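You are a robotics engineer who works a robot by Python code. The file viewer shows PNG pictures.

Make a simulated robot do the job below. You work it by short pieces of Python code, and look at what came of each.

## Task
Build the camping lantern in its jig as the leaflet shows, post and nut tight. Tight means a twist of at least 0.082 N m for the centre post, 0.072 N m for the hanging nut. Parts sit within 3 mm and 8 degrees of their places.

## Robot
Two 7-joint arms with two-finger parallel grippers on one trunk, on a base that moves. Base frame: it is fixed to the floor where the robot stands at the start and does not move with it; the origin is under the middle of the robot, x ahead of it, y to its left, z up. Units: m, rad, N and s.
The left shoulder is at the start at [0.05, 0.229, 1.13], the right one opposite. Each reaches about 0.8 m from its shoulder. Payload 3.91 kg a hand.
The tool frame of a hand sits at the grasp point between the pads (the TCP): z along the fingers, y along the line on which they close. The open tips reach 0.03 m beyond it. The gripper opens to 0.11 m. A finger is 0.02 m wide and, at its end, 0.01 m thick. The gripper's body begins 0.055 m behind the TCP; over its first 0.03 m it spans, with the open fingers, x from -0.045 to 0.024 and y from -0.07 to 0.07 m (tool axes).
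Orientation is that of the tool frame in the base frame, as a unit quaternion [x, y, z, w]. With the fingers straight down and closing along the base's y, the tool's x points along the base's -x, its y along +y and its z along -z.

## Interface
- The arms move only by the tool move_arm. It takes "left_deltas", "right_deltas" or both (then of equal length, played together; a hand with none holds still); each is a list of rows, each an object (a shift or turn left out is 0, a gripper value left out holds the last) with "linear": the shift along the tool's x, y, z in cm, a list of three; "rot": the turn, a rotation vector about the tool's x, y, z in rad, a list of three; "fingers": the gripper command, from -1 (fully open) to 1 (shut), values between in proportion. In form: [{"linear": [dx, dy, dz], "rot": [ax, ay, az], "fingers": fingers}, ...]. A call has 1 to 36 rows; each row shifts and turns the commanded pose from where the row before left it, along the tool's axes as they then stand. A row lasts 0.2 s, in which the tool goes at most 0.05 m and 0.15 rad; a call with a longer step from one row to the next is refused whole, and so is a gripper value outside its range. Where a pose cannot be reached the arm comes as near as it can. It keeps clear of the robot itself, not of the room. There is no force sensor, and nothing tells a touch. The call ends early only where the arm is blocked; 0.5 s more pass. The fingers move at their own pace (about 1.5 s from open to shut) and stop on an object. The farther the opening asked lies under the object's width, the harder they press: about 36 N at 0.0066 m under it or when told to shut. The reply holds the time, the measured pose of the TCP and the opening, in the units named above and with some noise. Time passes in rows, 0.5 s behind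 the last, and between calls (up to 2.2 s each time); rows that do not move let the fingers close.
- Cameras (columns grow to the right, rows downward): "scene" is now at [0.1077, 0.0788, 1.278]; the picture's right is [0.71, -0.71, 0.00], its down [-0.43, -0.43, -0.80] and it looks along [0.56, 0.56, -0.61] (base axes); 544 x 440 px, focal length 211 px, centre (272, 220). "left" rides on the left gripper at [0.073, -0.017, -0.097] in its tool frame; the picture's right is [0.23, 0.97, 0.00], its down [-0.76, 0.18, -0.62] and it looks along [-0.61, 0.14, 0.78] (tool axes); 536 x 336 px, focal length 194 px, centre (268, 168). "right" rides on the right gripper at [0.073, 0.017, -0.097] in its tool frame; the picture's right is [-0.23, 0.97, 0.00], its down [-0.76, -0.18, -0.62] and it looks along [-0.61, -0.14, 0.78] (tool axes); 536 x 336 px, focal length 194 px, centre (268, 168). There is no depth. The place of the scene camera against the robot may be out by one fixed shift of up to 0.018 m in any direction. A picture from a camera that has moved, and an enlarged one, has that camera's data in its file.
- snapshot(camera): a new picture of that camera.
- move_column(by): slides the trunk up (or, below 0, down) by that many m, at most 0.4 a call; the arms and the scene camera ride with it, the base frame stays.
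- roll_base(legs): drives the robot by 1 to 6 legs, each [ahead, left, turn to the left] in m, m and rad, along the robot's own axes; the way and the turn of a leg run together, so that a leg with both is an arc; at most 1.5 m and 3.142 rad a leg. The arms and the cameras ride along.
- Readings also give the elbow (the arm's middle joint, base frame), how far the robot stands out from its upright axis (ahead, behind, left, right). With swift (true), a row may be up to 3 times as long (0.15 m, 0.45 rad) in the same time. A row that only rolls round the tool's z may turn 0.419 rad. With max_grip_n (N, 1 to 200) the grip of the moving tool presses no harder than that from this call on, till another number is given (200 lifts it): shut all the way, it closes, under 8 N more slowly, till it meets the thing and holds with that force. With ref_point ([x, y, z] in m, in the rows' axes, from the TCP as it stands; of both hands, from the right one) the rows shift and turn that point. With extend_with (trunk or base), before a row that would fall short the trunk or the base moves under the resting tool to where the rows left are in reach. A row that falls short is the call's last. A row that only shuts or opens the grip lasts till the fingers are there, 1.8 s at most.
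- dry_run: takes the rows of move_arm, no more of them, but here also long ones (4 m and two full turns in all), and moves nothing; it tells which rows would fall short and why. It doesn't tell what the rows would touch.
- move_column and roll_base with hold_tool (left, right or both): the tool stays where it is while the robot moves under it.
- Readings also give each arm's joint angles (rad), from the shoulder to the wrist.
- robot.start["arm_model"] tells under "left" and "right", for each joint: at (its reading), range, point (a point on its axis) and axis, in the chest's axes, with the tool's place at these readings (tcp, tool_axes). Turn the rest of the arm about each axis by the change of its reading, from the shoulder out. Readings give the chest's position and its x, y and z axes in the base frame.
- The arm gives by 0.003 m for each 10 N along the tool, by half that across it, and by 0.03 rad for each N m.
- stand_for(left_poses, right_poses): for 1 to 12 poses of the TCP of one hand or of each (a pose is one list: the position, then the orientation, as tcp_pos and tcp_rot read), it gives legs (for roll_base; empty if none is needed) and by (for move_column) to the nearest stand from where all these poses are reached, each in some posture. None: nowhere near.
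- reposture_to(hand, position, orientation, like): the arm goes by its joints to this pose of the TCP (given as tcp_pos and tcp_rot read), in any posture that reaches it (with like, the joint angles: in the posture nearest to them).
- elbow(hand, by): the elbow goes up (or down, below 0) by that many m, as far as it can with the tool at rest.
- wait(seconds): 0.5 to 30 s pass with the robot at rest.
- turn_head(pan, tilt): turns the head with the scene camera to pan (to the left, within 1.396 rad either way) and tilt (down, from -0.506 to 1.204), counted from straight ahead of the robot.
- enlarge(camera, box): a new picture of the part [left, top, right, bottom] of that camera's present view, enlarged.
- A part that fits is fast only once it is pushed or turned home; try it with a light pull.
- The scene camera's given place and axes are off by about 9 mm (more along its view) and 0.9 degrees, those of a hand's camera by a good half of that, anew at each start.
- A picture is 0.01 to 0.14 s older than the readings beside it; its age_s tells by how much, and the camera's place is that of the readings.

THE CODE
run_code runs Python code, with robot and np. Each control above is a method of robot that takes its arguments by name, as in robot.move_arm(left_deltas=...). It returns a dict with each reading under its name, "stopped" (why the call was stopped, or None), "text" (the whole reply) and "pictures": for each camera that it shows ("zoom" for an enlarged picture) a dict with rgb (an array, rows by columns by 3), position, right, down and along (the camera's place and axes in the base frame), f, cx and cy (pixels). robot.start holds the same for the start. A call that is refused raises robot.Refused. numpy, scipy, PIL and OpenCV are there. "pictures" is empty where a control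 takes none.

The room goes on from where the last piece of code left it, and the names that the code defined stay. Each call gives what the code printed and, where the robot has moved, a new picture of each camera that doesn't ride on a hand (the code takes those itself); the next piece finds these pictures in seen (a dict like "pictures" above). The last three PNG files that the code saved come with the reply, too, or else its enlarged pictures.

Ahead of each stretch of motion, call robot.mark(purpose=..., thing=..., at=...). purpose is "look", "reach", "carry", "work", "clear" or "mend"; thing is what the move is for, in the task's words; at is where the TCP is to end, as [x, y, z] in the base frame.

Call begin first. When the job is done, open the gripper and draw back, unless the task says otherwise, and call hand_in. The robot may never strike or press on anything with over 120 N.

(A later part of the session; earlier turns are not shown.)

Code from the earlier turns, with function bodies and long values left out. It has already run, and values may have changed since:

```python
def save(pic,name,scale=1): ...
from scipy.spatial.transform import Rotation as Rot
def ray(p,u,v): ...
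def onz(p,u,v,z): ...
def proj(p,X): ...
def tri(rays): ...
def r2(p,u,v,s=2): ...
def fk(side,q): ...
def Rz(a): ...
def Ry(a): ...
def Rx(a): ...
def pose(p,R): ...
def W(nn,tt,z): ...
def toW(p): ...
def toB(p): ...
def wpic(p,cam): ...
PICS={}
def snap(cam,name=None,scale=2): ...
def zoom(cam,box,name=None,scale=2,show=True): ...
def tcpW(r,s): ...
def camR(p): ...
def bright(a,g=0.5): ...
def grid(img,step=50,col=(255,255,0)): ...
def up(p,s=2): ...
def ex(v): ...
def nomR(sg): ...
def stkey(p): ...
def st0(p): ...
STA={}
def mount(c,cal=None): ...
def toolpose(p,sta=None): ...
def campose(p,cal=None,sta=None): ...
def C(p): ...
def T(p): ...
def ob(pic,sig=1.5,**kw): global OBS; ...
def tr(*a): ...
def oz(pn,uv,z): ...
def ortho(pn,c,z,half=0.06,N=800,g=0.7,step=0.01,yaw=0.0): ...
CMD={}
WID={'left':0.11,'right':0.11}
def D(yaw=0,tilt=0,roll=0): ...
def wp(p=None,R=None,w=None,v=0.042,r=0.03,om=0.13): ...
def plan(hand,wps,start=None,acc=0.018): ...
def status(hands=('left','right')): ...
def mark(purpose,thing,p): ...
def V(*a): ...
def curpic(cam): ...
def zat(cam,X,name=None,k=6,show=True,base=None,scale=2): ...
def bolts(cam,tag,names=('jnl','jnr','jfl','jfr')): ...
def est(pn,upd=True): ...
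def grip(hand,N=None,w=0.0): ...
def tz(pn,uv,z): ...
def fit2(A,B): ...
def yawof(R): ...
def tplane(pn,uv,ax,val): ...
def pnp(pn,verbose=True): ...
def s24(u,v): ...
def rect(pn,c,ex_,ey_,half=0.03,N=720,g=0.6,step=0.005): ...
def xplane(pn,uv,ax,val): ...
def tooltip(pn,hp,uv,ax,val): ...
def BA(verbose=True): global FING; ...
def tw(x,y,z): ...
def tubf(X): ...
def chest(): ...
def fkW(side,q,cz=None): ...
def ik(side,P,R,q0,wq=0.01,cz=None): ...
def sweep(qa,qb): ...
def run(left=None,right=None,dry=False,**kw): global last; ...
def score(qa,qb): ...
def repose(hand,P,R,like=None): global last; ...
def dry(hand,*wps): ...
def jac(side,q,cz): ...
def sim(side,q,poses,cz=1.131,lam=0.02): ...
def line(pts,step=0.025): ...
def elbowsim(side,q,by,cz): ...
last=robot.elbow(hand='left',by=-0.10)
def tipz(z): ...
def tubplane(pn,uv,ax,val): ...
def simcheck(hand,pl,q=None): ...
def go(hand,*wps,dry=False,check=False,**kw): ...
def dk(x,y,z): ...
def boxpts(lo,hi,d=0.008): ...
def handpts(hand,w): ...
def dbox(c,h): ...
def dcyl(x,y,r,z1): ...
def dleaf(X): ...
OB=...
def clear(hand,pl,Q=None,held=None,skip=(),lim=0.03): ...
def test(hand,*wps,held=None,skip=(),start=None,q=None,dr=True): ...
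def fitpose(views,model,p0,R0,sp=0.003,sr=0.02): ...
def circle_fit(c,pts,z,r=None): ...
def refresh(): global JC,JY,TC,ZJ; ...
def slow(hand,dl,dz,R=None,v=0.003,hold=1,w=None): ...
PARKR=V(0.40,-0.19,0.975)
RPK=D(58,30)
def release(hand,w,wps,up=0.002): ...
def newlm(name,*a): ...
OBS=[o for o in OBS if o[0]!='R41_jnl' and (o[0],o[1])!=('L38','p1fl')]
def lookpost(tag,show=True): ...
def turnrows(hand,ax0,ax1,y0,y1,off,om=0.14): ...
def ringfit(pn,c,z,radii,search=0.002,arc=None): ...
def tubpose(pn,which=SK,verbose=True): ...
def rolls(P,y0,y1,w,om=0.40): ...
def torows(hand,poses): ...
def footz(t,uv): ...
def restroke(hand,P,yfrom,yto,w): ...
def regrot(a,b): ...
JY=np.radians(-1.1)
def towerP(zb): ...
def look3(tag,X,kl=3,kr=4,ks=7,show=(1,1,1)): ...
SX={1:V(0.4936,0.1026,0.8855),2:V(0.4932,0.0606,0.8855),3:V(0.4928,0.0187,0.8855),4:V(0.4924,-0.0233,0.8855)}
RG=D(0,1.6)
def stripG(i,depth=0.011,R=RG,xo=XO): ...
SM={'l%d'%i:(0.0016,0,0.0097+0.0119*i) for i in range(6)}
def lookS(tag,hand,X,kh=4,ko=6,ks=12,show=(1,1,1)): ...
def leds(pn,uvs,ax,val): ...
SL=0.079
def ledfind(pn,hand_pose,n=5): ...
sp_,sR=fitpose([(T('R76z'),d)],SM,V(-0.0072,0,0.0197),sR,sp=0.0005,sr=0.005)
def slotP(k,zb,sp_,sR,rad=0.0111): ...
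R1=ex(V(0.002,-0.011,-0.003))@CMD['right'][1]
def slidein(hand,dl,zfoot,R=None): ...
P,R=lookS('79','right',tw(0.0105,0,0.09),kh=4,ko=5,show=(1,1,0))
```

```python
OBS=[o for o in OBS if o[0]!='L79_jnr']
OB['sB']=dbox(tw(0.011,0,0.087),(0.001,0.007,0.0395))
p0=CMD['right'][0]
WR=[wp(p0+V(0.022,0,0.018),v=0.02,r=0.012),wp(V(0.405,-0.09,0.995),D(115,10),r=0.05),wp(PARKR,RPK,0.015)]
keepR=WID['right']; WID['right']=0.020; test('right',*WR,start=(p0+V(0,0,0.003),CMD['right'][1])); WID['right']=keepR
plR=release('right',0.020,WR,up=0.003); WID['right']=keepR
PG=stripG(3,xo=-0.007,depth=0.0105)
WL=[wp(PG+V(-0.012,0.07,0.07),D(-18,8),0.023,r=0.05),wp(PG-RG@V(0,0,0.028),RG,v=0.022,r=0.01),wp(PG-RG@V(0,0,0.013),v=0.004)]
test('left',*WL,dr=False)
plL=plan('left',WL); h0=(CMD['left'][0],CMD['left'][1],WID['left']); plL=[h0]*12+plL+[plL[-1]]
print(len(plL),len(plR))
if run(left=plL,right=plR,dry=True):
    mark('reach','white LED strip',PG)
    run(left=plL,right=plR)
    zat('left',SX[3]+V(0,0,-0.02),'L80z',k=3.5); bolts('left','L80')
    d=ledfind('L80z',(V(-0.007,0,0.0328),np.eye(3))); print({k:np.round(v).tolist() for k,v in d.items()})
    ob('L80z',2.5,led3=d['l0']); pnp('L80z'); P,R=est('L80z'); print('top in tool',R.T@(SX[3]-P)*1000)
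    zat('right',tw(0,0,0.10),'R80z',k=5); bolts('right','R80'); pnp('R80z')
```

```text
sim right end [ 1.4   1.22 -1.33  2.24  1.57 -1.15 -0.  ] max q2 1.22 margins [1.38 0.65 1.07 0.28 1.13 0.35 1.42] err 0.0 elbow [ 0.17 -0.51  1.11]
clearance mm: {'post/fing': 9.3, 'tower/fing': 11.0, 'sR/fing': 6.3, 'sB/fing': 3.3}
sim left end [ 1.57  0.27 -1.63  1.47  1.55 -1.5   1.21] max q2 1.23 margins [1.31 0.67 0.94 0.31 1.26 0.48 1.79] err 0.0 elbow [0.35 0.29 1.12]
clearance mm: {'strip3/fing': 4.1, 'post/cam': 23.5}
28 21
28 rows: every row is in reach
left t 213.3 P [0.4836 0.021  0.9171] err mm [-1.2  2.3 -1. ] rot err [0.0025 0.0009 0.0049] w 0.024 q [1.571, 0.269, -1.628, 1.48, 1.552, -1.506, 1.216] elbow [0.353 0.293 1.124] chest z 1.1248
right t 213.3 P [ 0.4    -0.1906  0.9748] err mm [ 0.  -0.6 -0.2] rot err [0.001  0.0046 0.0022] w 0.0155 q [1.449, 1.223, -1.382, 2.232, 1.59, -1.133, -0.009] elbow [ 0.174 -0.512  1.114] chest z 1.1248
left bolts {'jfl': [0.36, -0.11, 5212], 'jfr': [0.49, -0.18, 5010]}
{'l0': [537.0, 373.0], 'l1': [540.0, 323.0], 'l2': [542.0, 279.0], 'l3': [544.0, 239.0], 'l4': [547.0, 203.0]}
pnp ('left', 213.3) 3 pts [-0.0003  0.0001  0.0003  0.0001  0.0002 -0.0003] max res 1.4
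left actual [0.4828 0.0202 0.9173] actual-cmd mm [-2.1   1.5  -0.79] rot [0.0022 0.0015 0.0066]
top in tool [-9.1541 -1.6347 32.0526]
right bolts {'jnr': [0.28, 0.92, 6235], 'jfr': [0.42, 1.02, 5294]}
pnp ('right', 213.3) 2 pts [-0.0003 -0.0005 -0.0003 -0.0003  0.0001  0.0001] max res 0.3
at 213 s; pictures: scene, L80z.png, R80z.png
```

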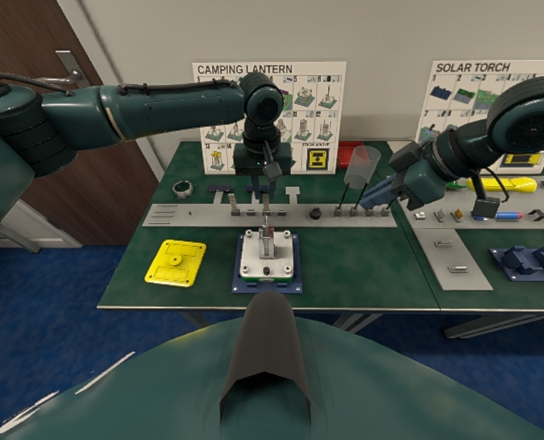

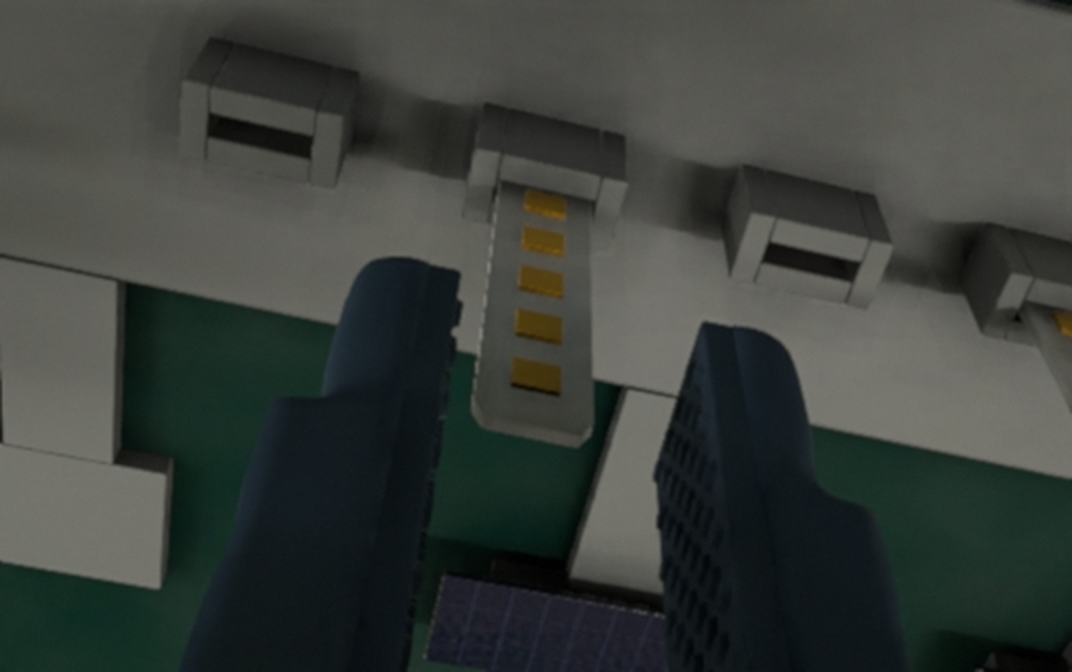

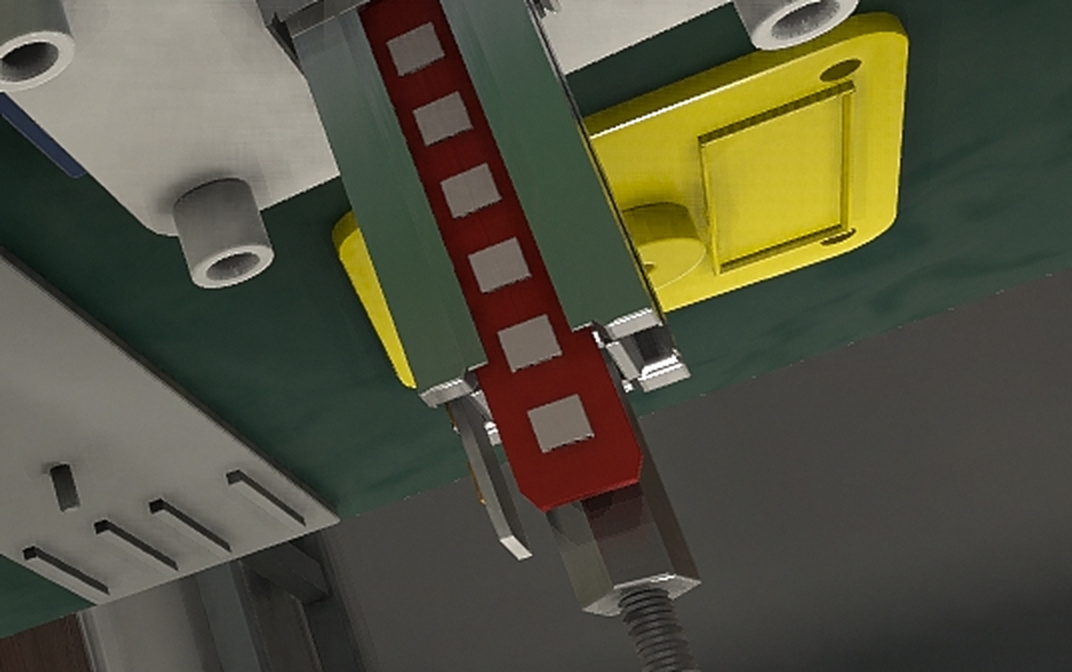

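```python
RG=D(0,2.1)
PG2=stripG(3,R=RG,xo=-0.007,depth=0.0105)+V(0.0016,-0.0011,0.0003)
run(left=plan('left',[wp(PG2-RG@V(0,0,0.008),RG,v=0.003,r=0.001),wp(PG2,v=0.004,w=0.02)]))
def inhand(hand,tag,i,guess):
    nm=hand[0].upper()+tag+'z'; zat(hand,SX[i]+V(0,0,-0.02),nm,k=4)
    d=ledfind(nm,(guess,np.eye(3))); ob(nm,2.5,**{'led%d'%i:d['l0']}); pnp(nm,False); P,R=est(nm); g=R.T@(SX[i]-P); print('top in tool',g*1000,len(d))
    s,R_=fitpose([(T(nm),d)],SM,g,R.T@RG,sp=0.001,sr=0.005); print(s*1000,Rot.from_matrix(R_).as_rotvec()); return s,R_
sp_,sR=inhand('left','81',3,V(-0.007,0,0.0198))
```

```text
left t 214.4 P [0.4861 0.0193 0.9052] err mm [-0.6  1.7 -0.1] rot err [ 0.002  -0.0026  0.0072] w 0.0202 q [1.55, 0.264, -1.641, 1.471, 1.522, -1.482, 1.216] elbow [0.355 0.291 1.117] chest z 1.1247
left actual [0.4857 0.0191 0.9052] actual-cmd mm [-0.97  1.47 -0.1 ] rot [ 0.0018 -0.0015  0.0065]
top in tool [-6.3304 -0.4564 19.9813] 5
fit max res 0.7 shift [ 0.08 -0.12 -0.51] rot [0.0011 0.0037 0.    ]
[-6.2505 -0.5777 19.4726] [0.0032 0.0052 0.0064]
at 214 s; pictures: scene, L81z.png
```

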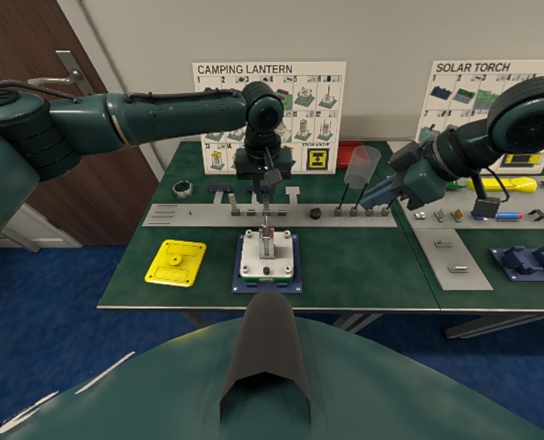

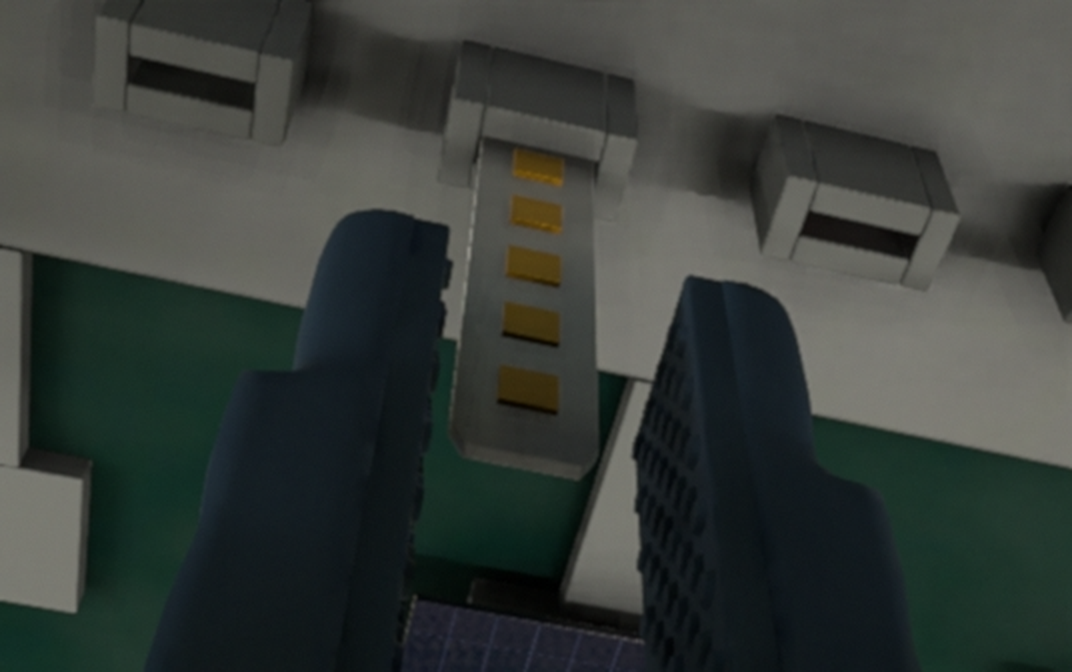

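```python
P1=CMD['left'][0]+V(-0.0008,-0.0004,0)
run(left=[(P1,RG,0.02),(P1,RG,0.02),(P1,RG,0.0)],max_grip_n=20)
sp_,sR=inhand('left','82',3,V(-0.007,0,0.0198))
OB.pop('strip3',None)
print('tower R',tubplane('R80z',(416,392),1,-0.0139),tubplane('R80z',(657,308),1,-0.0139))
zat('scene',tw(0,0,0.1),'S82z',k=12); bolts('scene','S82'); pnp('S82z',False)
```

```text
left t 215.8 P [0.4855 0.0172 0.9049] err mm [-0.4 -0.  -0.4] rot err [ 0.     -0.0022  0.0072] w 0.0128 q [1.552, 0.262, -1.639, 1.475, 1.522, -1.482, 1.222] elbow [0.355 0.291 1.117] chest z 1.1247
left actual [0.4855 0.0185 0.905 ] actual-cmd mm [-0.42  1.26 -0.32] rot [-0.0009 -0.0028  0.0052]
top in tool [-6.5712  0.2241 19.7807] 5
fit max res 0.4 shift [-0.14 -0.19 -0.28] rot [-0.0021  0.0018 -0.    ]
[-6.7109  0.0318 19.4977] [-0.0028  0.0046  0.0052]
tower R [ 14.09 -13.9  106.6 ] [-14.47 -13.9  107.36]
scene bolts {'jnl': [-0.09, -0.12, 5404], 'jnr': [-0.14, 0.01, 5353], 'jfl': [-0.17, -0.01, 5625], 'jfr': [-0.13, -0.13, 5569]}
at 216 s; pictures: scene, L82z.png, S82z.png
```

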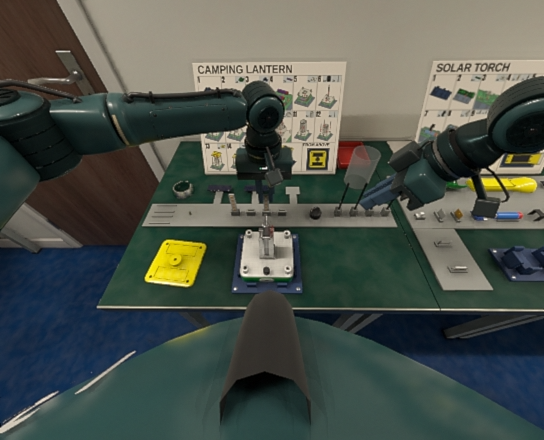

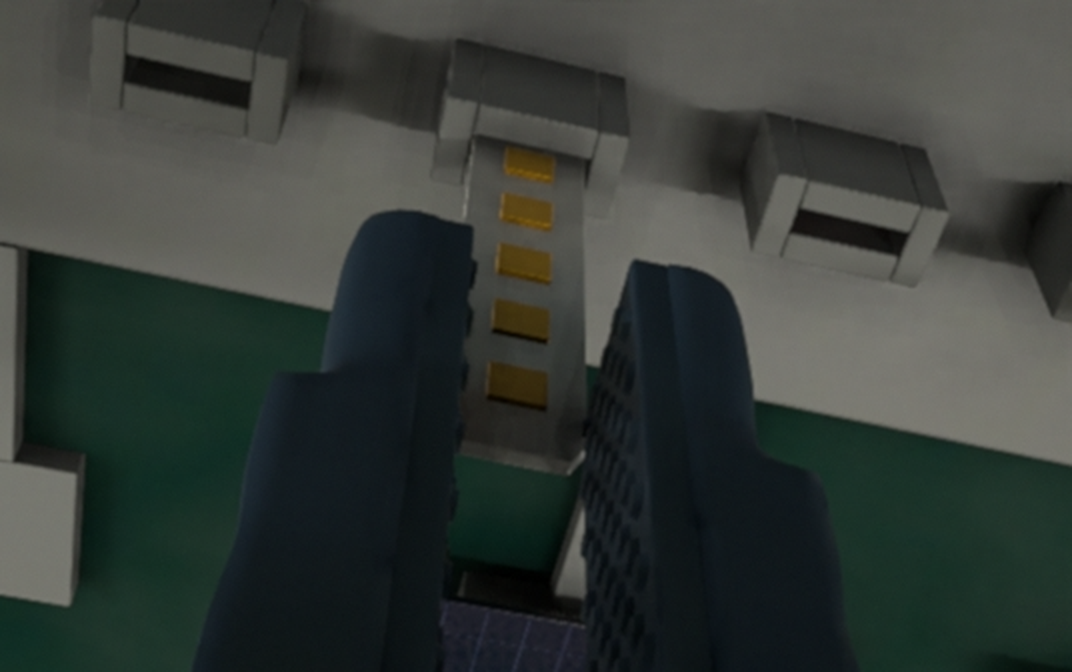

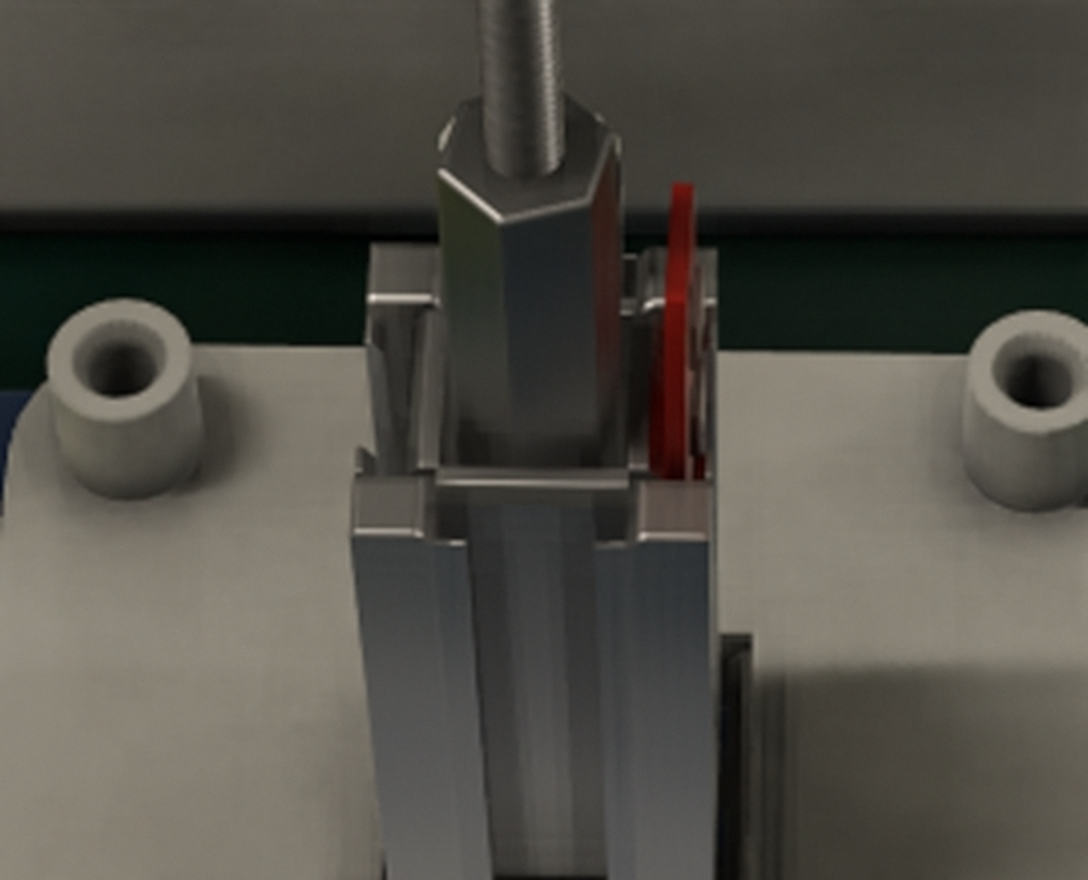

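```python
def towertop(pn,uvs):
    cs=np.array([tubf(oz(pn,uv,ZJ+0.107)) for uv in uvs]); d=(cs[3]-cs[0])+(cs[2]-cs[1]); e=(cs[0]-cs[1])+(cs[3]-cs[2])
    ya=0.5*(np.arctan2(d[1],d[0])+np.arctan2(e[1],e[0])-np.pi/2); print('tower',cs.mean(0).round(2),'yaw',np.degrees(ya).round(2)); return cs.mean(0)*V(1,1,0)/1000,ya
TWC,TWY=towertop('S82z',[(351,539),(708,541),(717,248),(371,243)])
def slotP(k,zb,sp_,sR,rad=0.0111):
    R=Rz(JY+TWY)@D(k-180)@sR.T; a=np.radians(k)+TWY
    return tw(TWC[0]+rad*np.cos(a),TWC[1]+rad*np.sin(a),zb+SL)-R@sp_,R
sR=ex(V(-0.002,0.0,0.003))
heldS=sp_+boxpts((-0.001,-0.007,0),(0.002,0.007,0.08),0.004)
PH,RH=slotP(180,0.107+0.007,sp_,sR); p0=CMD['left'][0]
W2=[wp(p0-RG@V(0,0,0.024),v=0.012,r=0.002),wp(p0+V(-0.03,0.012,0.095),r=0.05),wp(PH+V(0.02,0.042,0.018),RH,r=0.03),wp(PH+V(-0.012,0.012,0.012),v=0.02,r=0.01),wp(PH+V(0,0,0.005),v=0.008,r=0.003),wp(PH,v=0.003)]
qe,st=test('left',*W2,held=heldS)
qe,st=test('left',wp(slotP(180,0.047,sp_,sR)[0],w=0.014),start=st,q=qe)
```

```text
tower [ -0.01   0.41 107.  ] yaw -0.03
sim left end [ 1.76  0.34 -1.47  1.98  1.8  -1.65  1.64] max q2 0.45 margins [1.19 0.67 0.94 0.49 1.03 0.32 1.35] err 0.0 elbow [0.34 0.31 1.18]
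clearance mm: {'post/cam': 14.8, 'tower/held': 6.0, 'sB/held': 20.0, 'post/held': 3.1, 'sR/held': 4.7, 'post/fing': 17.6}
14 rows: every row is in reach
sim left end [ 1.65  0.34 -1.58  2.02  1.64 -1.55  1.65] max q2 0.34 margins [1.23 0.74 0.98 0.5  1.09 0.38 1.35] err 0.0 elbow [0.35 0.31 1.15]
clearance mm: {'post/fing': 1.7, 'sR/fing': 1.1, 'sB/fing': 18.0, 'tower/fing': 8.5}
at 216 s; pictures: scene
```

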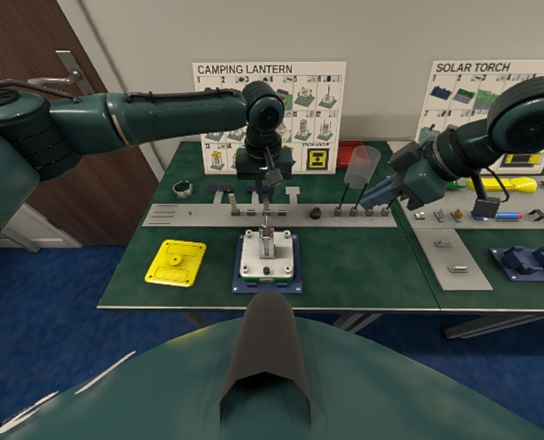

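```python
mark('carry','white LED strip',slotP(180,0.047,sp_,sR)[0])
pl=plan('left',W2); run(left=pl+[pl[-1]])
P,R=lookS('83','left',tw(-0.011,0,0.116),kh=7,ko=8)
print('by hand: top',tubf(P+R@sp_),'foot',tubf(P+R@(sp_+sR@V(0,0,SL))))
```

```text
left t 219.0 P [0.3369 0.0132 1.0208] err mm [-0.8 -0.8 -0.6] rot err [-0.0047 -0.0027  0.0056] w 0.0128 q [1.717, 0.339, -1.461, 1.988, 1.759, -1.655, 1.651] elbow [0.344 0.317 1.182] chest z 1.1347
left bolts {'jnl': [-0.13, -1.03, 5260], 'jnr': [-0.03, -0.97, 5073], 'jfr': [0.18, -0.99, 5330]}
left actual [0.3367 0.0143 1.0202] actual-cmd mm [-0.97  0.23 -1.17] rot [-0.0017 -0.0049  0.0063]
right bolts {'jnr': [0.29, 1.12, 6133], 'jfr': [0.5, 1.14, 5285]}
scene bolts {'jnl': [-0.07, -0.21, 5497], 'jnr': [-0.18, -0.14, 5387], 'jfl': [-0.23, -0.18, 5633], 'jfr': [-0.2, -0.19, 5619]}
by hand: top [-11.98   0.64 191.87] foot [-11.59   0.51 112.87]
at 219 s; pictures: scene, L83z.png, R83z.png, S83z.png
```

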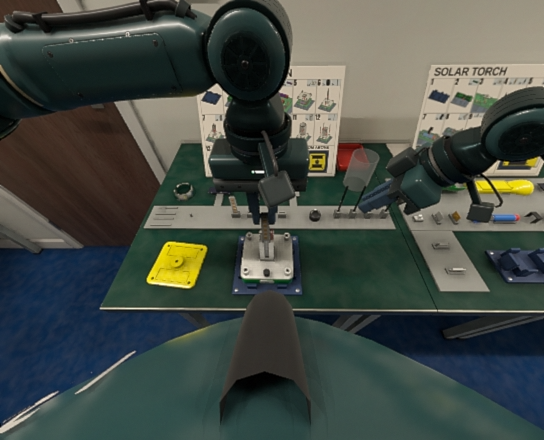

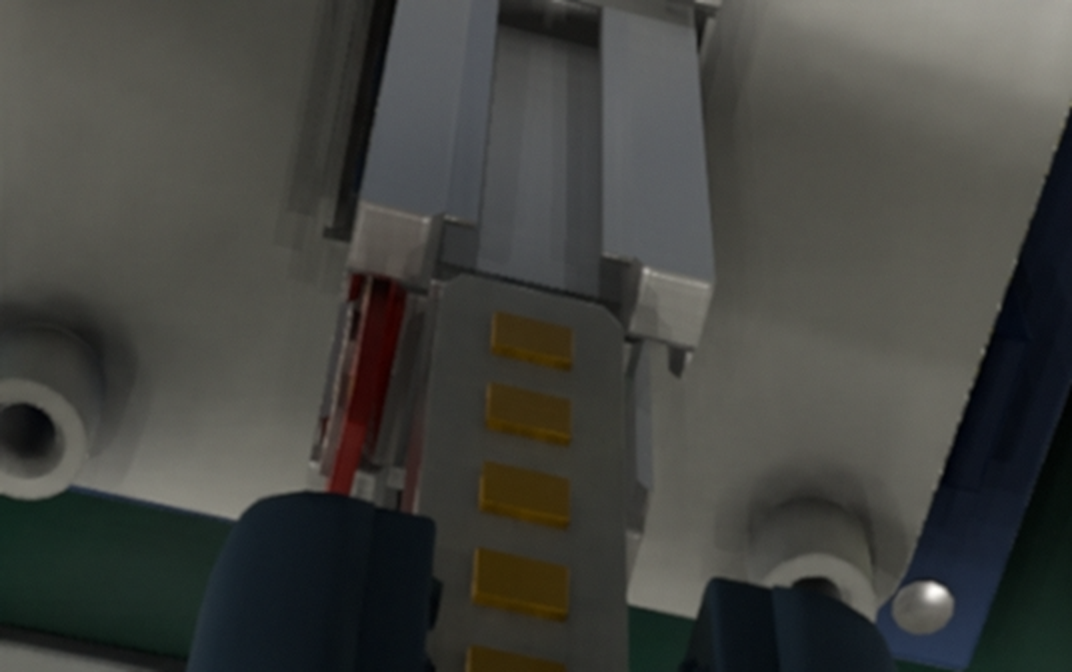

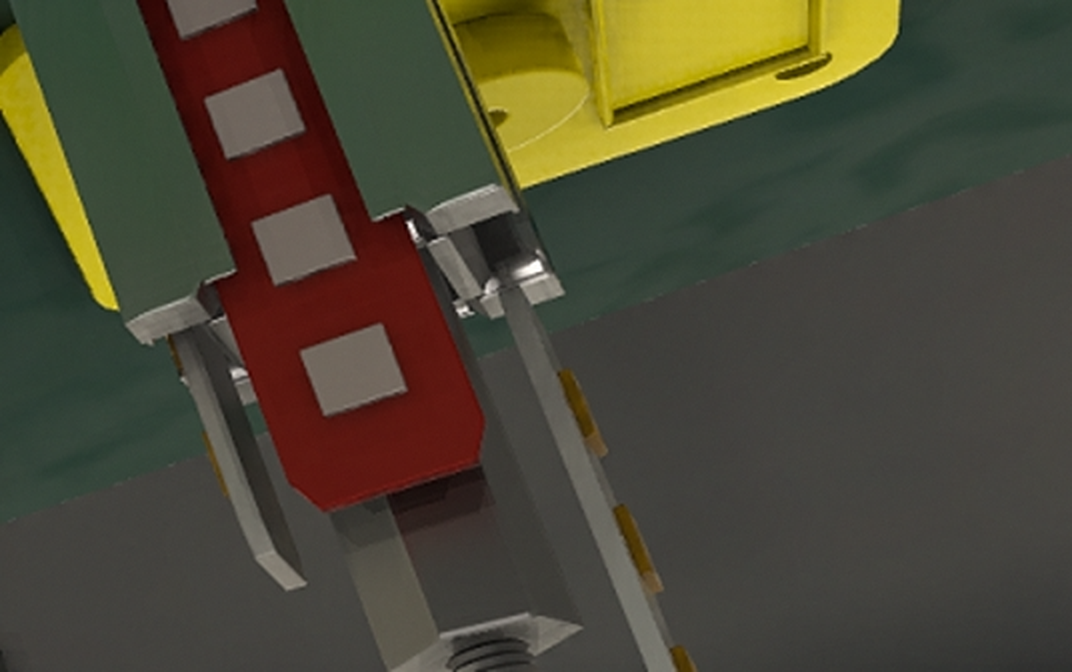

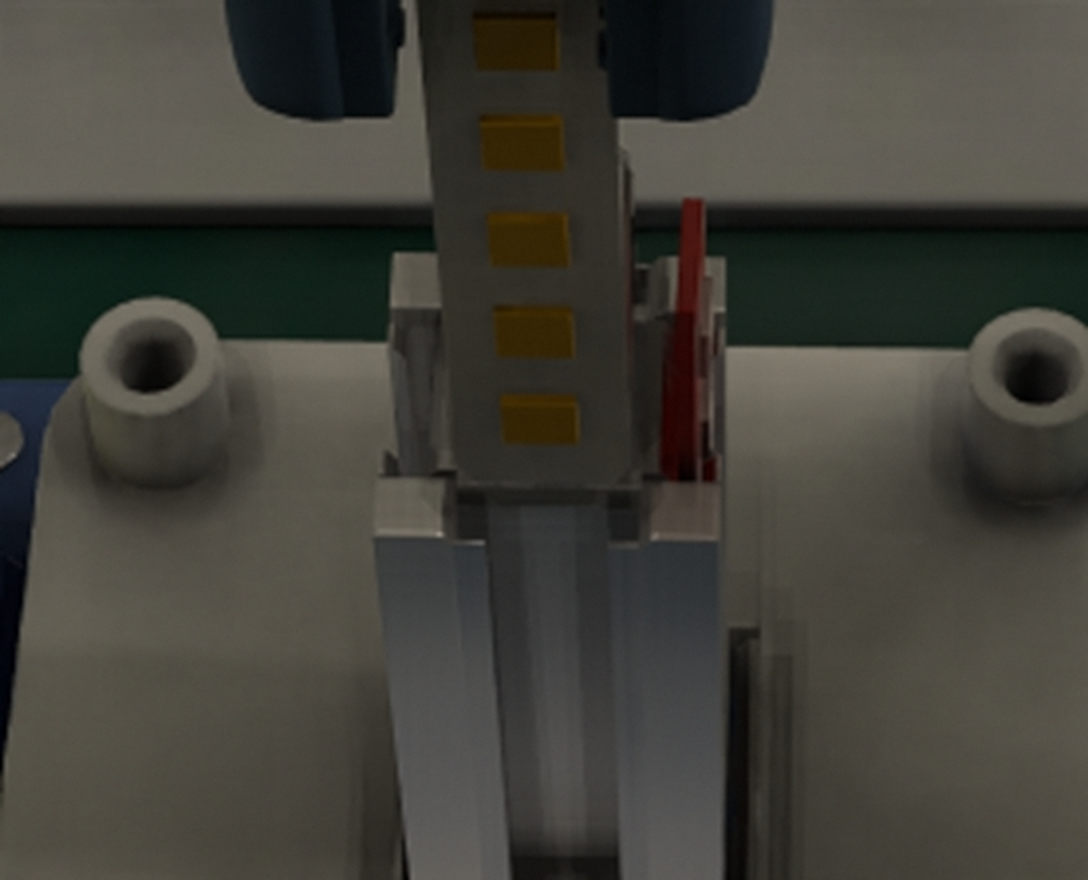

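```python
towertop('S83z',[(374,540),(719,542),(726,258),(393,253)])
print('tower R',tubplane('R83z',(126,324),1,-0.0135),tubplane('R83z',(500,184),1,-0.0135))
print('strip edge R',tubplane('R83z',(511,296),1,-0.0063),tubplane('R83z',(659,665),1,-0.0063))
print('back strip R',tubplane('R83z',(280,570),1,-0.0063))
print('strip S',tubplane('S83z',(455,468),0,-0.012),tubplane('S83z',(631,468),0,-0.012),tubplane('S83z',(427,130),0,-0.012),tubplane('S83z',(617,130),0,-0.012))
print('tower L',tubplane('L83z',(360,201),2,0.107),tubplane('L83z',(714,283),2,0.107)); print('foot L',tubplane('L83z',(463,273),0,-0.012),tubplane('L83z',(603,306),0,-0.012))
```

```text
tower [  0.04   0.45 107.  ] yaw 0.03
tower R [ 13.79 -13.5  107.  ] [-13.87 -13.5  106.9 ]
strip edge R [-11.38  -6.3  113.3 ] [-11.13  -6.3  145.13]
back strip R [ 10.32  -6.3  129.04]
strip S [-12.     7.58 114.44] [-12.    -6.44 114.75] [-12.     7.54 159.32] [-12.    -6.26 159.57]
tower L [-14.26 -13.61 107.  ] [-14.29  14.32 107.  ]
foot L [-12.    -4.96 110.57] [-12.     6.01 110.71]
at 219 s; pictures: none, as the robot has not moved
```

```python
slidein('left',(0.2,-0.1),0.1125)
P,R=lookS('84','left',tw(-0.011,0,0.09),kh=4,ko=4,show=(1,1,0))
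print('by hand: top',tubf(P+R@sp_),'foot',tubf(P+R@(sp_+sR@V(0,0,SL))))
```

```text
left t 220.2 P [0.3363 0.0146 1.0073] err mm [-1.6  0.6 -2.1] rot err [-0.0012 -0.0055  0.0056] w 0.0128 q [1.696, 0.34, -1.48, 2.0, 1.73, -1.637, 1.658] elbow [0.346 0.316 1.175] chest z 1.1347
left t 222.7 P [0.3375 0.0137 0.9551] err mm [-0.3 -0.3  2.2] rot err [-0.0071 -0.0042  0.0056] w 0.0128 q [1.602, 0.346, -1.566, 2.021, 1.599, -1.566, 1.662] elbow [0.348 0.313 1.147] chest z 1.1349
left bolts {'jnl': [0.0, -0.6, 5228], 'jnr': [-0.07, -0.58, 5040]}
left actual [0.3371 0.0142 0.9552] actual-cmd mm [-0.75  0.2   2.38] rot [-0.0052 -0.0061  0.0049]
right bolts {'jnl': [-0.44, 2.5, 3609], 'jnr': [0.3, 1.07, 6201], 'jfr': [0.46, 1.12, 5292]}
scene bolts {'jnl': [-0.09, -0.24, 5472], 'jnr': [-0.13, -0.17, 5385], 'jfl': [-0.23, -0.23, 5625], 'jfr': [-0.18, -0.24, 5576]}
by hand: top [-11.54   0.44 126.92] foot [-11.05   0.04  47.93]
at 223 s; pictures: scene, L84z.png, R84z.png
```

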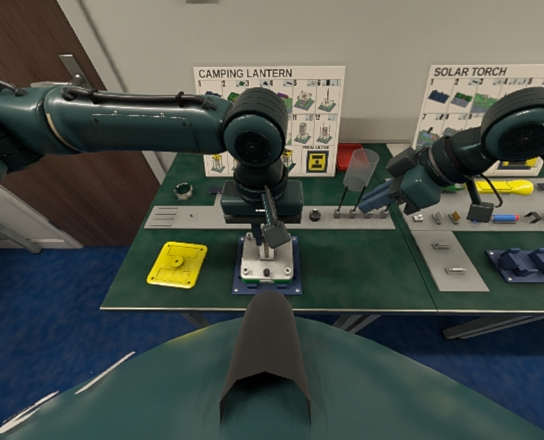

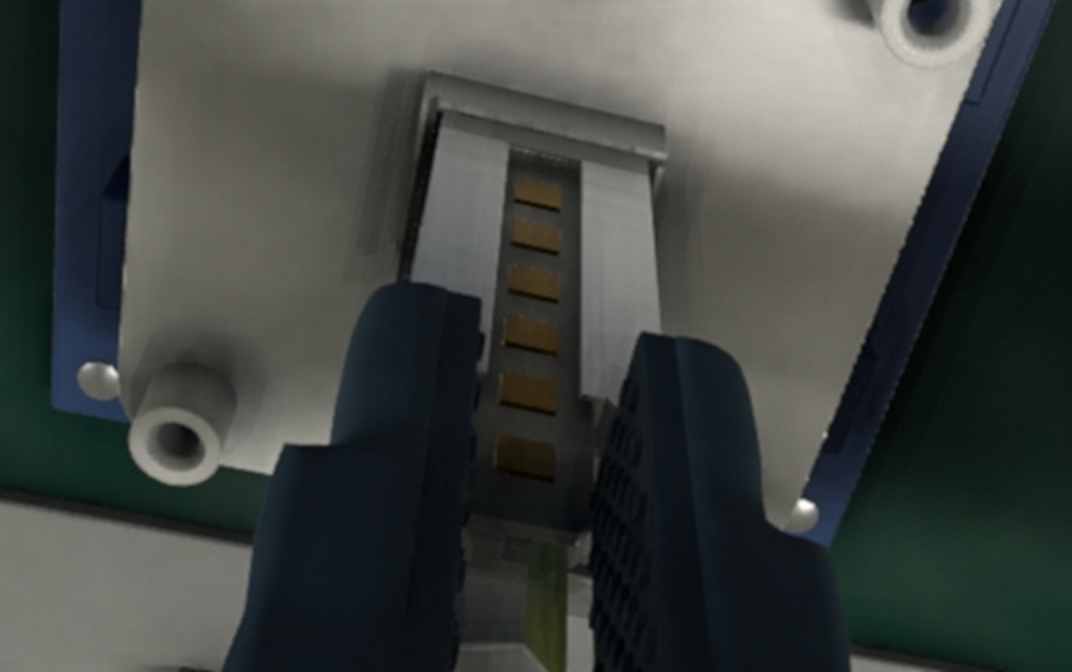

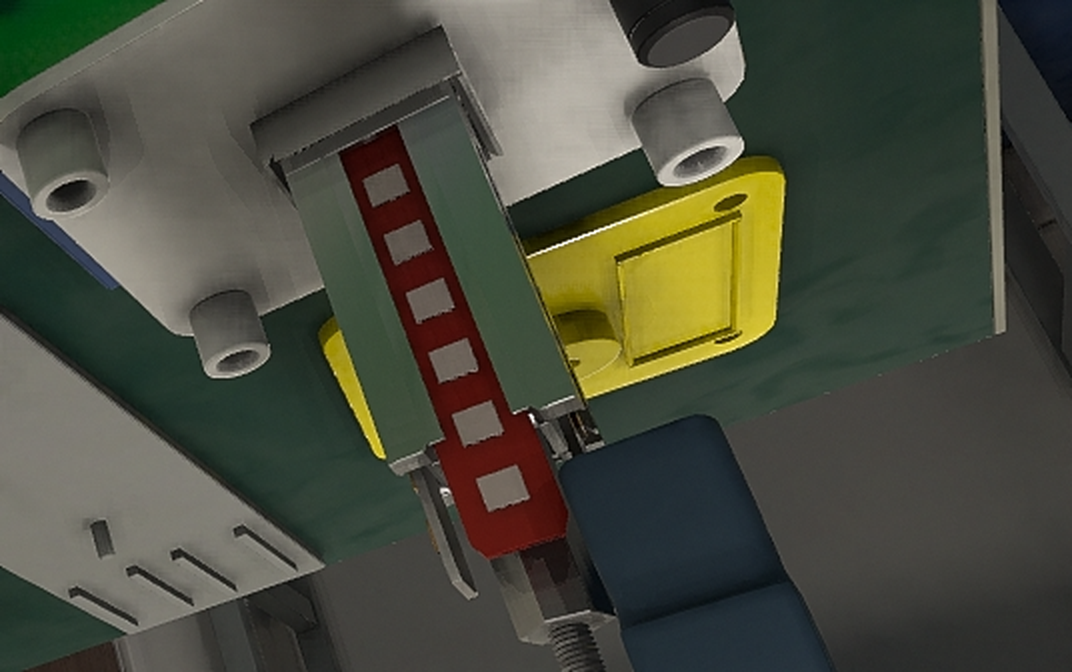

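```python
OBS=[o for o in OBS if o[0]!='R84_jnl']
OB['sF']=dbox(tw(-0.011,0.0004,0.087),(0.001,0.007,0.0395))
p0=CMD['left'][0]
PG=stripG(1,R=RG,xo=-0.0072,depth=0.0105)
WL=[wp(p0+V(-0.016,0.002,0.02),v=0.02,r=0.012),wp(p0+V(-0.002,0.06,0.04),r=0.04),wp(PG+V(-0.012,-0.002,0.05),RG,0.023,r=0.03),wp(PG-RG@V(0,0,0.02),v=0.02,r=0.003),wp(PG-RG@V(0,0,0.013),v=0.003)]
keep=WID['left']; WID['left']=0.020; test('left',*WL,start=(p0+V(0,0,0.003),CMD['left'][1])); WID['left']=keep
pl=release('left',0.020,WL,up=0.003); WID['left']=keep
mark('reach','white LED strip',PG)
run(left=pl+[pl[-1]])
bolts('left','L85'); s_,R_=inhand('left','85',1,V(-0.007,0,0.0328))
zat('right',tw(0,0,0.115),'R85z',k=6); STA[stkey(PICS['R85z'])]=STA[stkey(PICS['R83z'])]
zat('scene',tw(0,0,0.1),'S85z',k=12); bolts('scene','S85'); pnp('S85z',False)
```

```text
sim left end [ 1.53  0.51 -1.6   1.63  1.5  -1.51  1.12] max q2 0.56 margins [1.31 0.75 0.97 0.4  1.18 0.38 1.31] err 0.0 elbow [0.33 0.36 1.12]
clearance mm: {'post/fing': 7.1, 'tower/fing': 12.9, 'sR/fing': 3.7, 'sB/fing': 20.9, 'sF/fing': 2.7, 'strip1/fing': 4.1}
left t 225.6 P [0.4825 0.103  0.916 ] err mm [-2.7  0.4 -2. ] rot err [ 0.0025 -0.0006  0.001 ] w 0.0231 q [1.536, 0.511, -1.607, 1.637, 1.503, -1.506, 1.131] elbow [0.328 0.364 1.121] chest z 1.1333
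left bolts {'jfl': [-0.16, -0.42, 5008]}
left actual [0.4826 0.103  0.9169] actual-cmd mm [-2.56  0.38 -1.07] rot [ 0.005  -0.001   0.0023]
top in tool [-9.7652 -0.5607 31.8331] 5
fit max res 0.5 shift [ 0.26 -0.11 -0.19] rot [-0.0002  0.0028  0.    ]
[-9.5042 -0.6705 31.6478] [0.0049 0.0038 0.0022]
scene bolts {'jnl': [-0.09, -0.09, 5442], 'jnr': [-0.16, -0.04, 5371], 'jfl': [-0.11, -0.11, 5564], 'jfr': [-0.14, -0.13, 5542]}
at 226 s; pictures: scene, L85z.png, R85z.png, S85z.png
```

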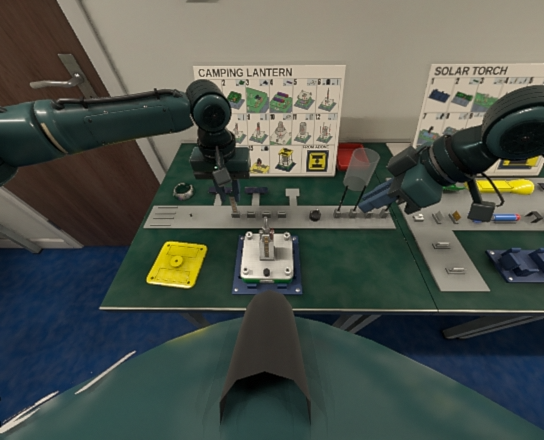

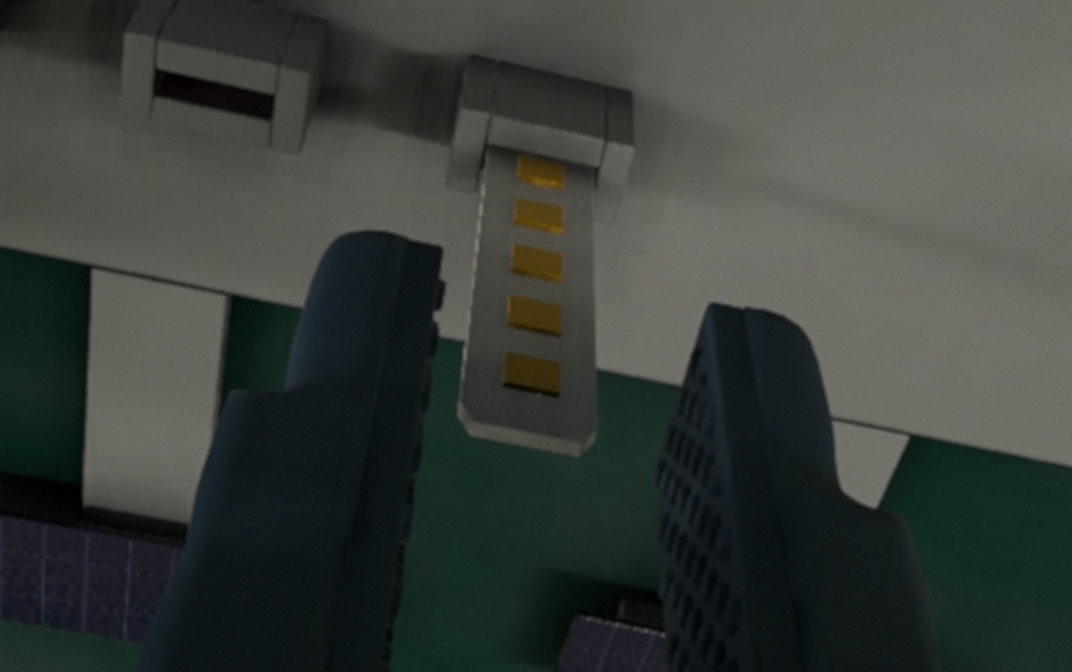

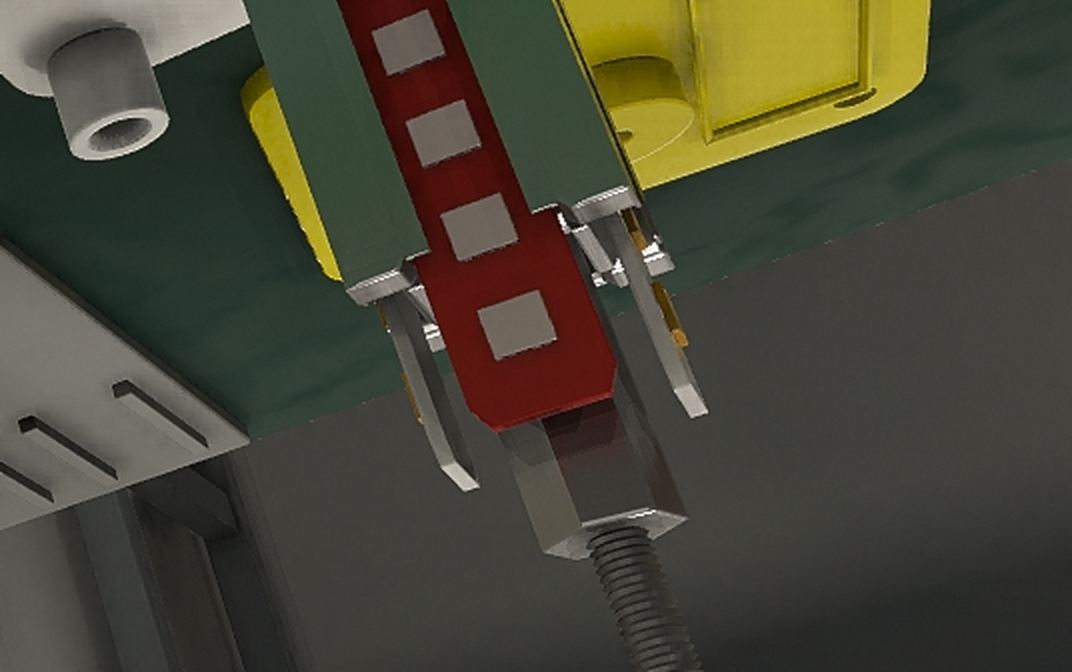

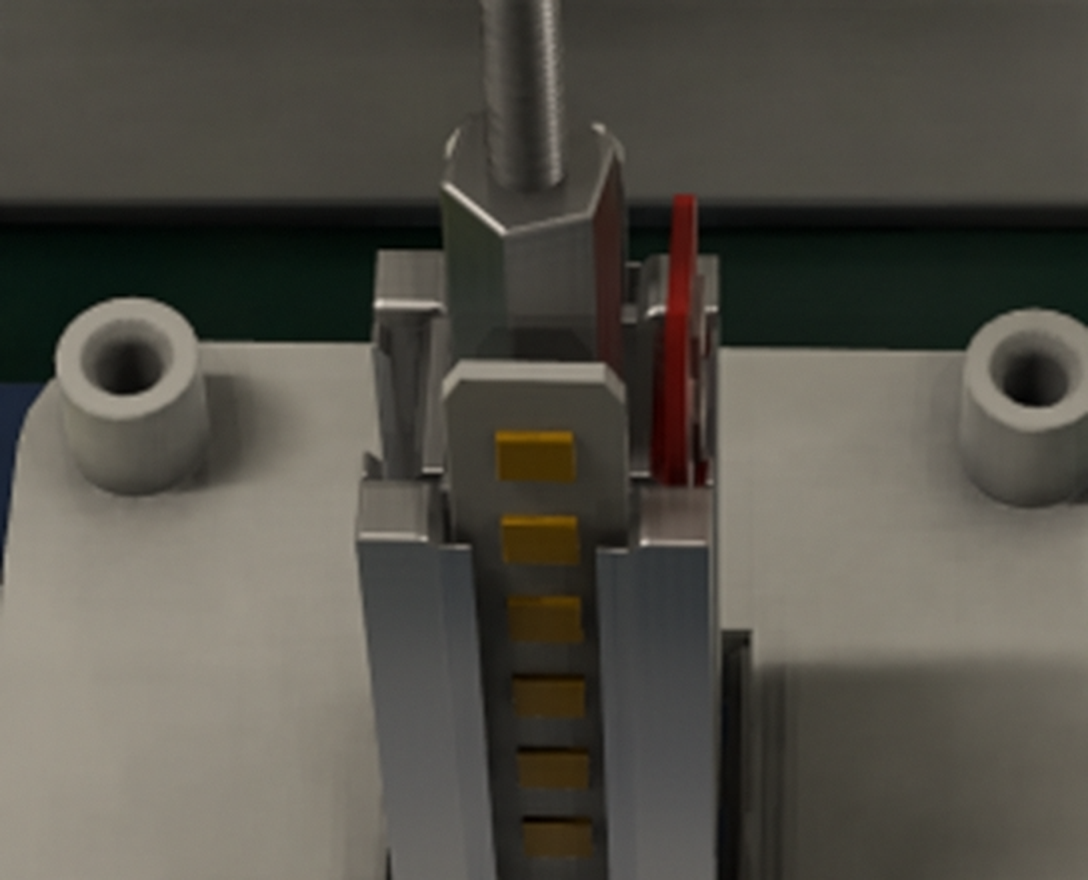

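```python
print('tops',tubplane('R85z',(699,414),1,0.006),tubplane('R85z',(470,489),1,0.006),tubplane('R85z',(555,414),1,-0.0102))
TWC,TWY=towertop('S85z',[(357,543),(709,546),(718,255),(376,250)])
PG2=PG+V(0.0012,-0.0003,0.0003)
run(left=plan('left',[wp(PG2-RG@V(0,0,0.008),RG,v=0.003,r=0.001),wp(PG2,v=0.004,w=0.02)]))
sp_,sR=inhand('left','86',1,V(-0.007,0,0.0198))
```

```text
tops [-11.1    6.   126.68] [ 11.65   6.   127.  ] [ -0.2  -10.2  126.95]
tower [  0.01   0.42 107.  ] yaw -0.07
left t 226.8 P [0.486  0.104  0.9046] err mm [-0.9  1.7 -0.7] rot err [ 0.0025 -0.0006  0.001 ] w 0.0201 q [1.515, 0.506, -1.616, 1.621, 1.484, -1.487, 1.122] elbow [0.328 0.363 1.115] chest z 1.1333
left actual [0.4856 0.1034 0.9051] actual-cmd mm [-1.26  1.1  -0.19] rot [ 0.0021 -0.0012  0.0003]
top in tool [-7.2338 -0.8444 19.9219] 5
fit max res 0.7 shift [ 0.14 -0.14 -0.43] rot [ 0.0013  0.0033 -0.    ]
[-7.0974 -0.9799 19.4933] [0.0034 0.0044 0.0003]
at 227 s; pictures: scene, L86z.png
```

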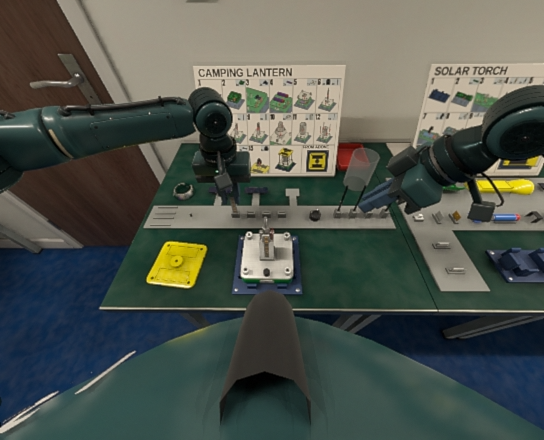

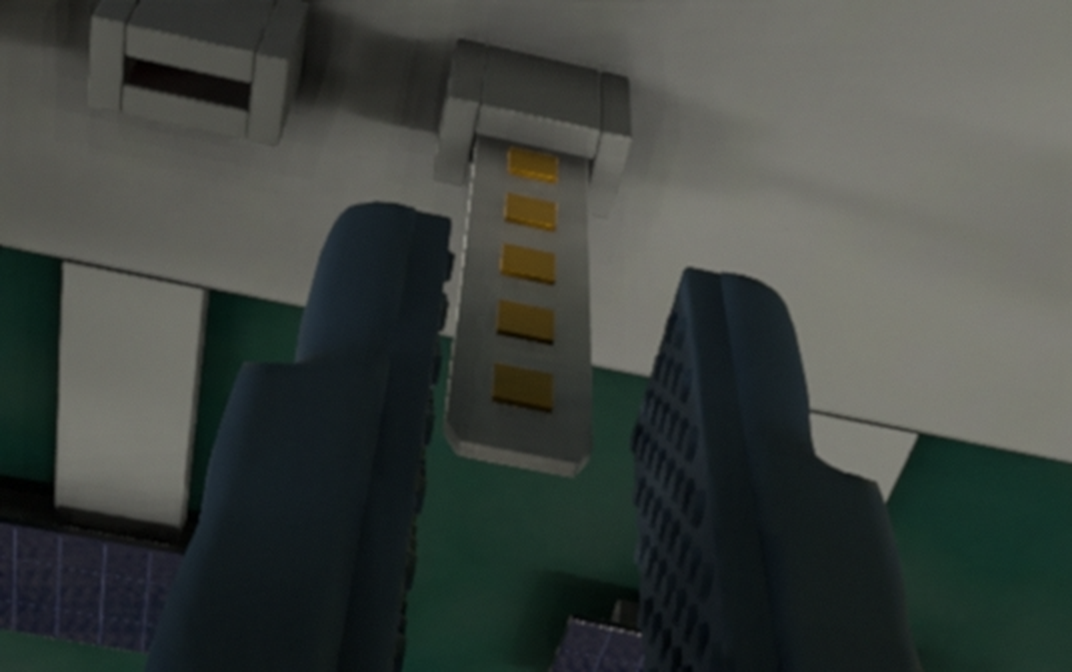

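```python
P1=CMD['left'][0]+V(0,-0.0008,0)
run(left=[(P1,RG,0.02),(P1,RG,0.0)],max_grip_n=20)
sp_,sR=inhand('left','87',1,V(-0.007,0,0.0198))
OB.pop('strip1',None); SL=0.080
sR=ex(V(Rot.from_matrix(sR).as_rotvec()[0],0.0,0.002))
heldS=sp_+boxpts((-0.001,-0.007,0),(0.002,0.007,0.08),0.004)
PH,RH=slotP(90,0.107+0.007,sp_,sR); p0=CMD['left'][0]
W2=[wp(p0-RG@V(0,0,0.024),v=0.012,r=0.002),wp(p0+V(-0.025,-0.005,0.095),D(-20),r=0.05),wp(PH+V(0.018,0.028,0.02),D(-85),r=0.02),wp(PH+V(0,0,0.005),RH,v=0.012,r=0.003),wp(PH,v=0.003)]
qe,st=test('left',*W2,held=heldS)
qe,st=test('left',wp(slotP(90,0.047,sp_,sR)[0],w=0.014),start=st,q=qe)
if abs(last['left_width']-0.0129)<0.0005:
    mark('carry','white LED strip',slotP(90,0.047,sp_,sR)[0])
    pl=plan('left',W2); run(left=pl+[pl[-1]])
    P,R=lookS('88','left',tw(0,0.011,0.116),kh=7,ko=8,show=(1,0,1))
    print('by hand: top',tubf(P+R@sp_),'foot',tubf(P+R@(sp_+sR@V(0,0,SL))))
```

```text
left t 227.9 P [0.4855 0.1027 0.9049] err mm [-1.4  1.2 -0.4] rot err [ 0.0025 -0.0006  0.001 ] w 0.0131 q [1.515, 0.504, -1.616, 1.62, 1.484, -1.487, 1.122] elbow [0.328 0.361 1.117] chest z 1.1333
left actual [0.4859 0.1024 0.9048] actual-cmd mm [-1.    0.92 -0.53] rot [ 0.0037 -0.0003  0.0023]
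top in tool [-7.0028  0.0931 19.5674] 5
fit max res 0.7 shift [ 0.16 -0.1  -0.37] rot [0.0013 0.003  0.    ]
[-6.8419 -0.0107 19.1983] [0.005  0.0033 0.0022]
sim left end [ 1.68  0.39 -1.42  1.97  1.73 -1.71  0.  ] max q2 0.52 margins [1.26 0.79 0.96 0.55 1.1  0.27 1.88] err 0.0 elbow [0.34 0.33 1.17]
clearance mm: {'sB/held': 4.3, 'post/held': 3.5, 'tower/held': 7.0, 'sF/held': 4.7, 'post/fing': 18.3, 'sR/held': 20.6}
19 rows: every row is in reach
sim left end [ 1.57  0.4  -1.53  2.    1.58 -1.61  0.01] max q2 0.4 margins [1.31 0.8  1.04 0.51 1.16 0.32 2.99] err 0.0 elbow [0.34 0.33 1.13]
clearance mm: {'post/fing': 2.4, 'sB/fing': 1.7, 'sF/fing': 1.2, 'sR/fing': 18.7, 'tower/fing': 9.1}
left t 232.0 P [0.3551 0.0307 1.0214] err mm [-0.6 -1.  -0.7] rot err [ 0.0012  0.0034 -0.0026] w 0.0131 q [1.677, 0.384, -1.428, 1.962, 1.73, -1.703, 0.003] elbow [0.339 0.329 1.171] chest z 1.1362
left bolts {'jnl': [0.51, -0.56, 4975], 'jnr': [0.45, -0.75, 5131], 'jfl': [0.54, -0.43, 5214]}
left actual [0.3552 0.0303 1.0213] actual-cmd mm [-0.57 -1.36 -0.78] rot [ 0.0029  0.0029 -0.001 ]
right bolts {'jnr': [0.26, 1.07, 6123], 'jfr': [0.5, 1.13, 5236]}
scene bolts {'jnl': [-0.01, -0.15, 5501], 'jnr': [-0.15, -0.1, 5379], 'jfl': [-0.12, -0.14, 5571], 'jfr': [-0.11, -0.18, 5716]}
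by hand: top [ -0.59  10.2  193.21] foot [ -0.82  10.43 113.21]
at 232 s; pictures: scene, L87z.png, L88z.png, S88z.png
```

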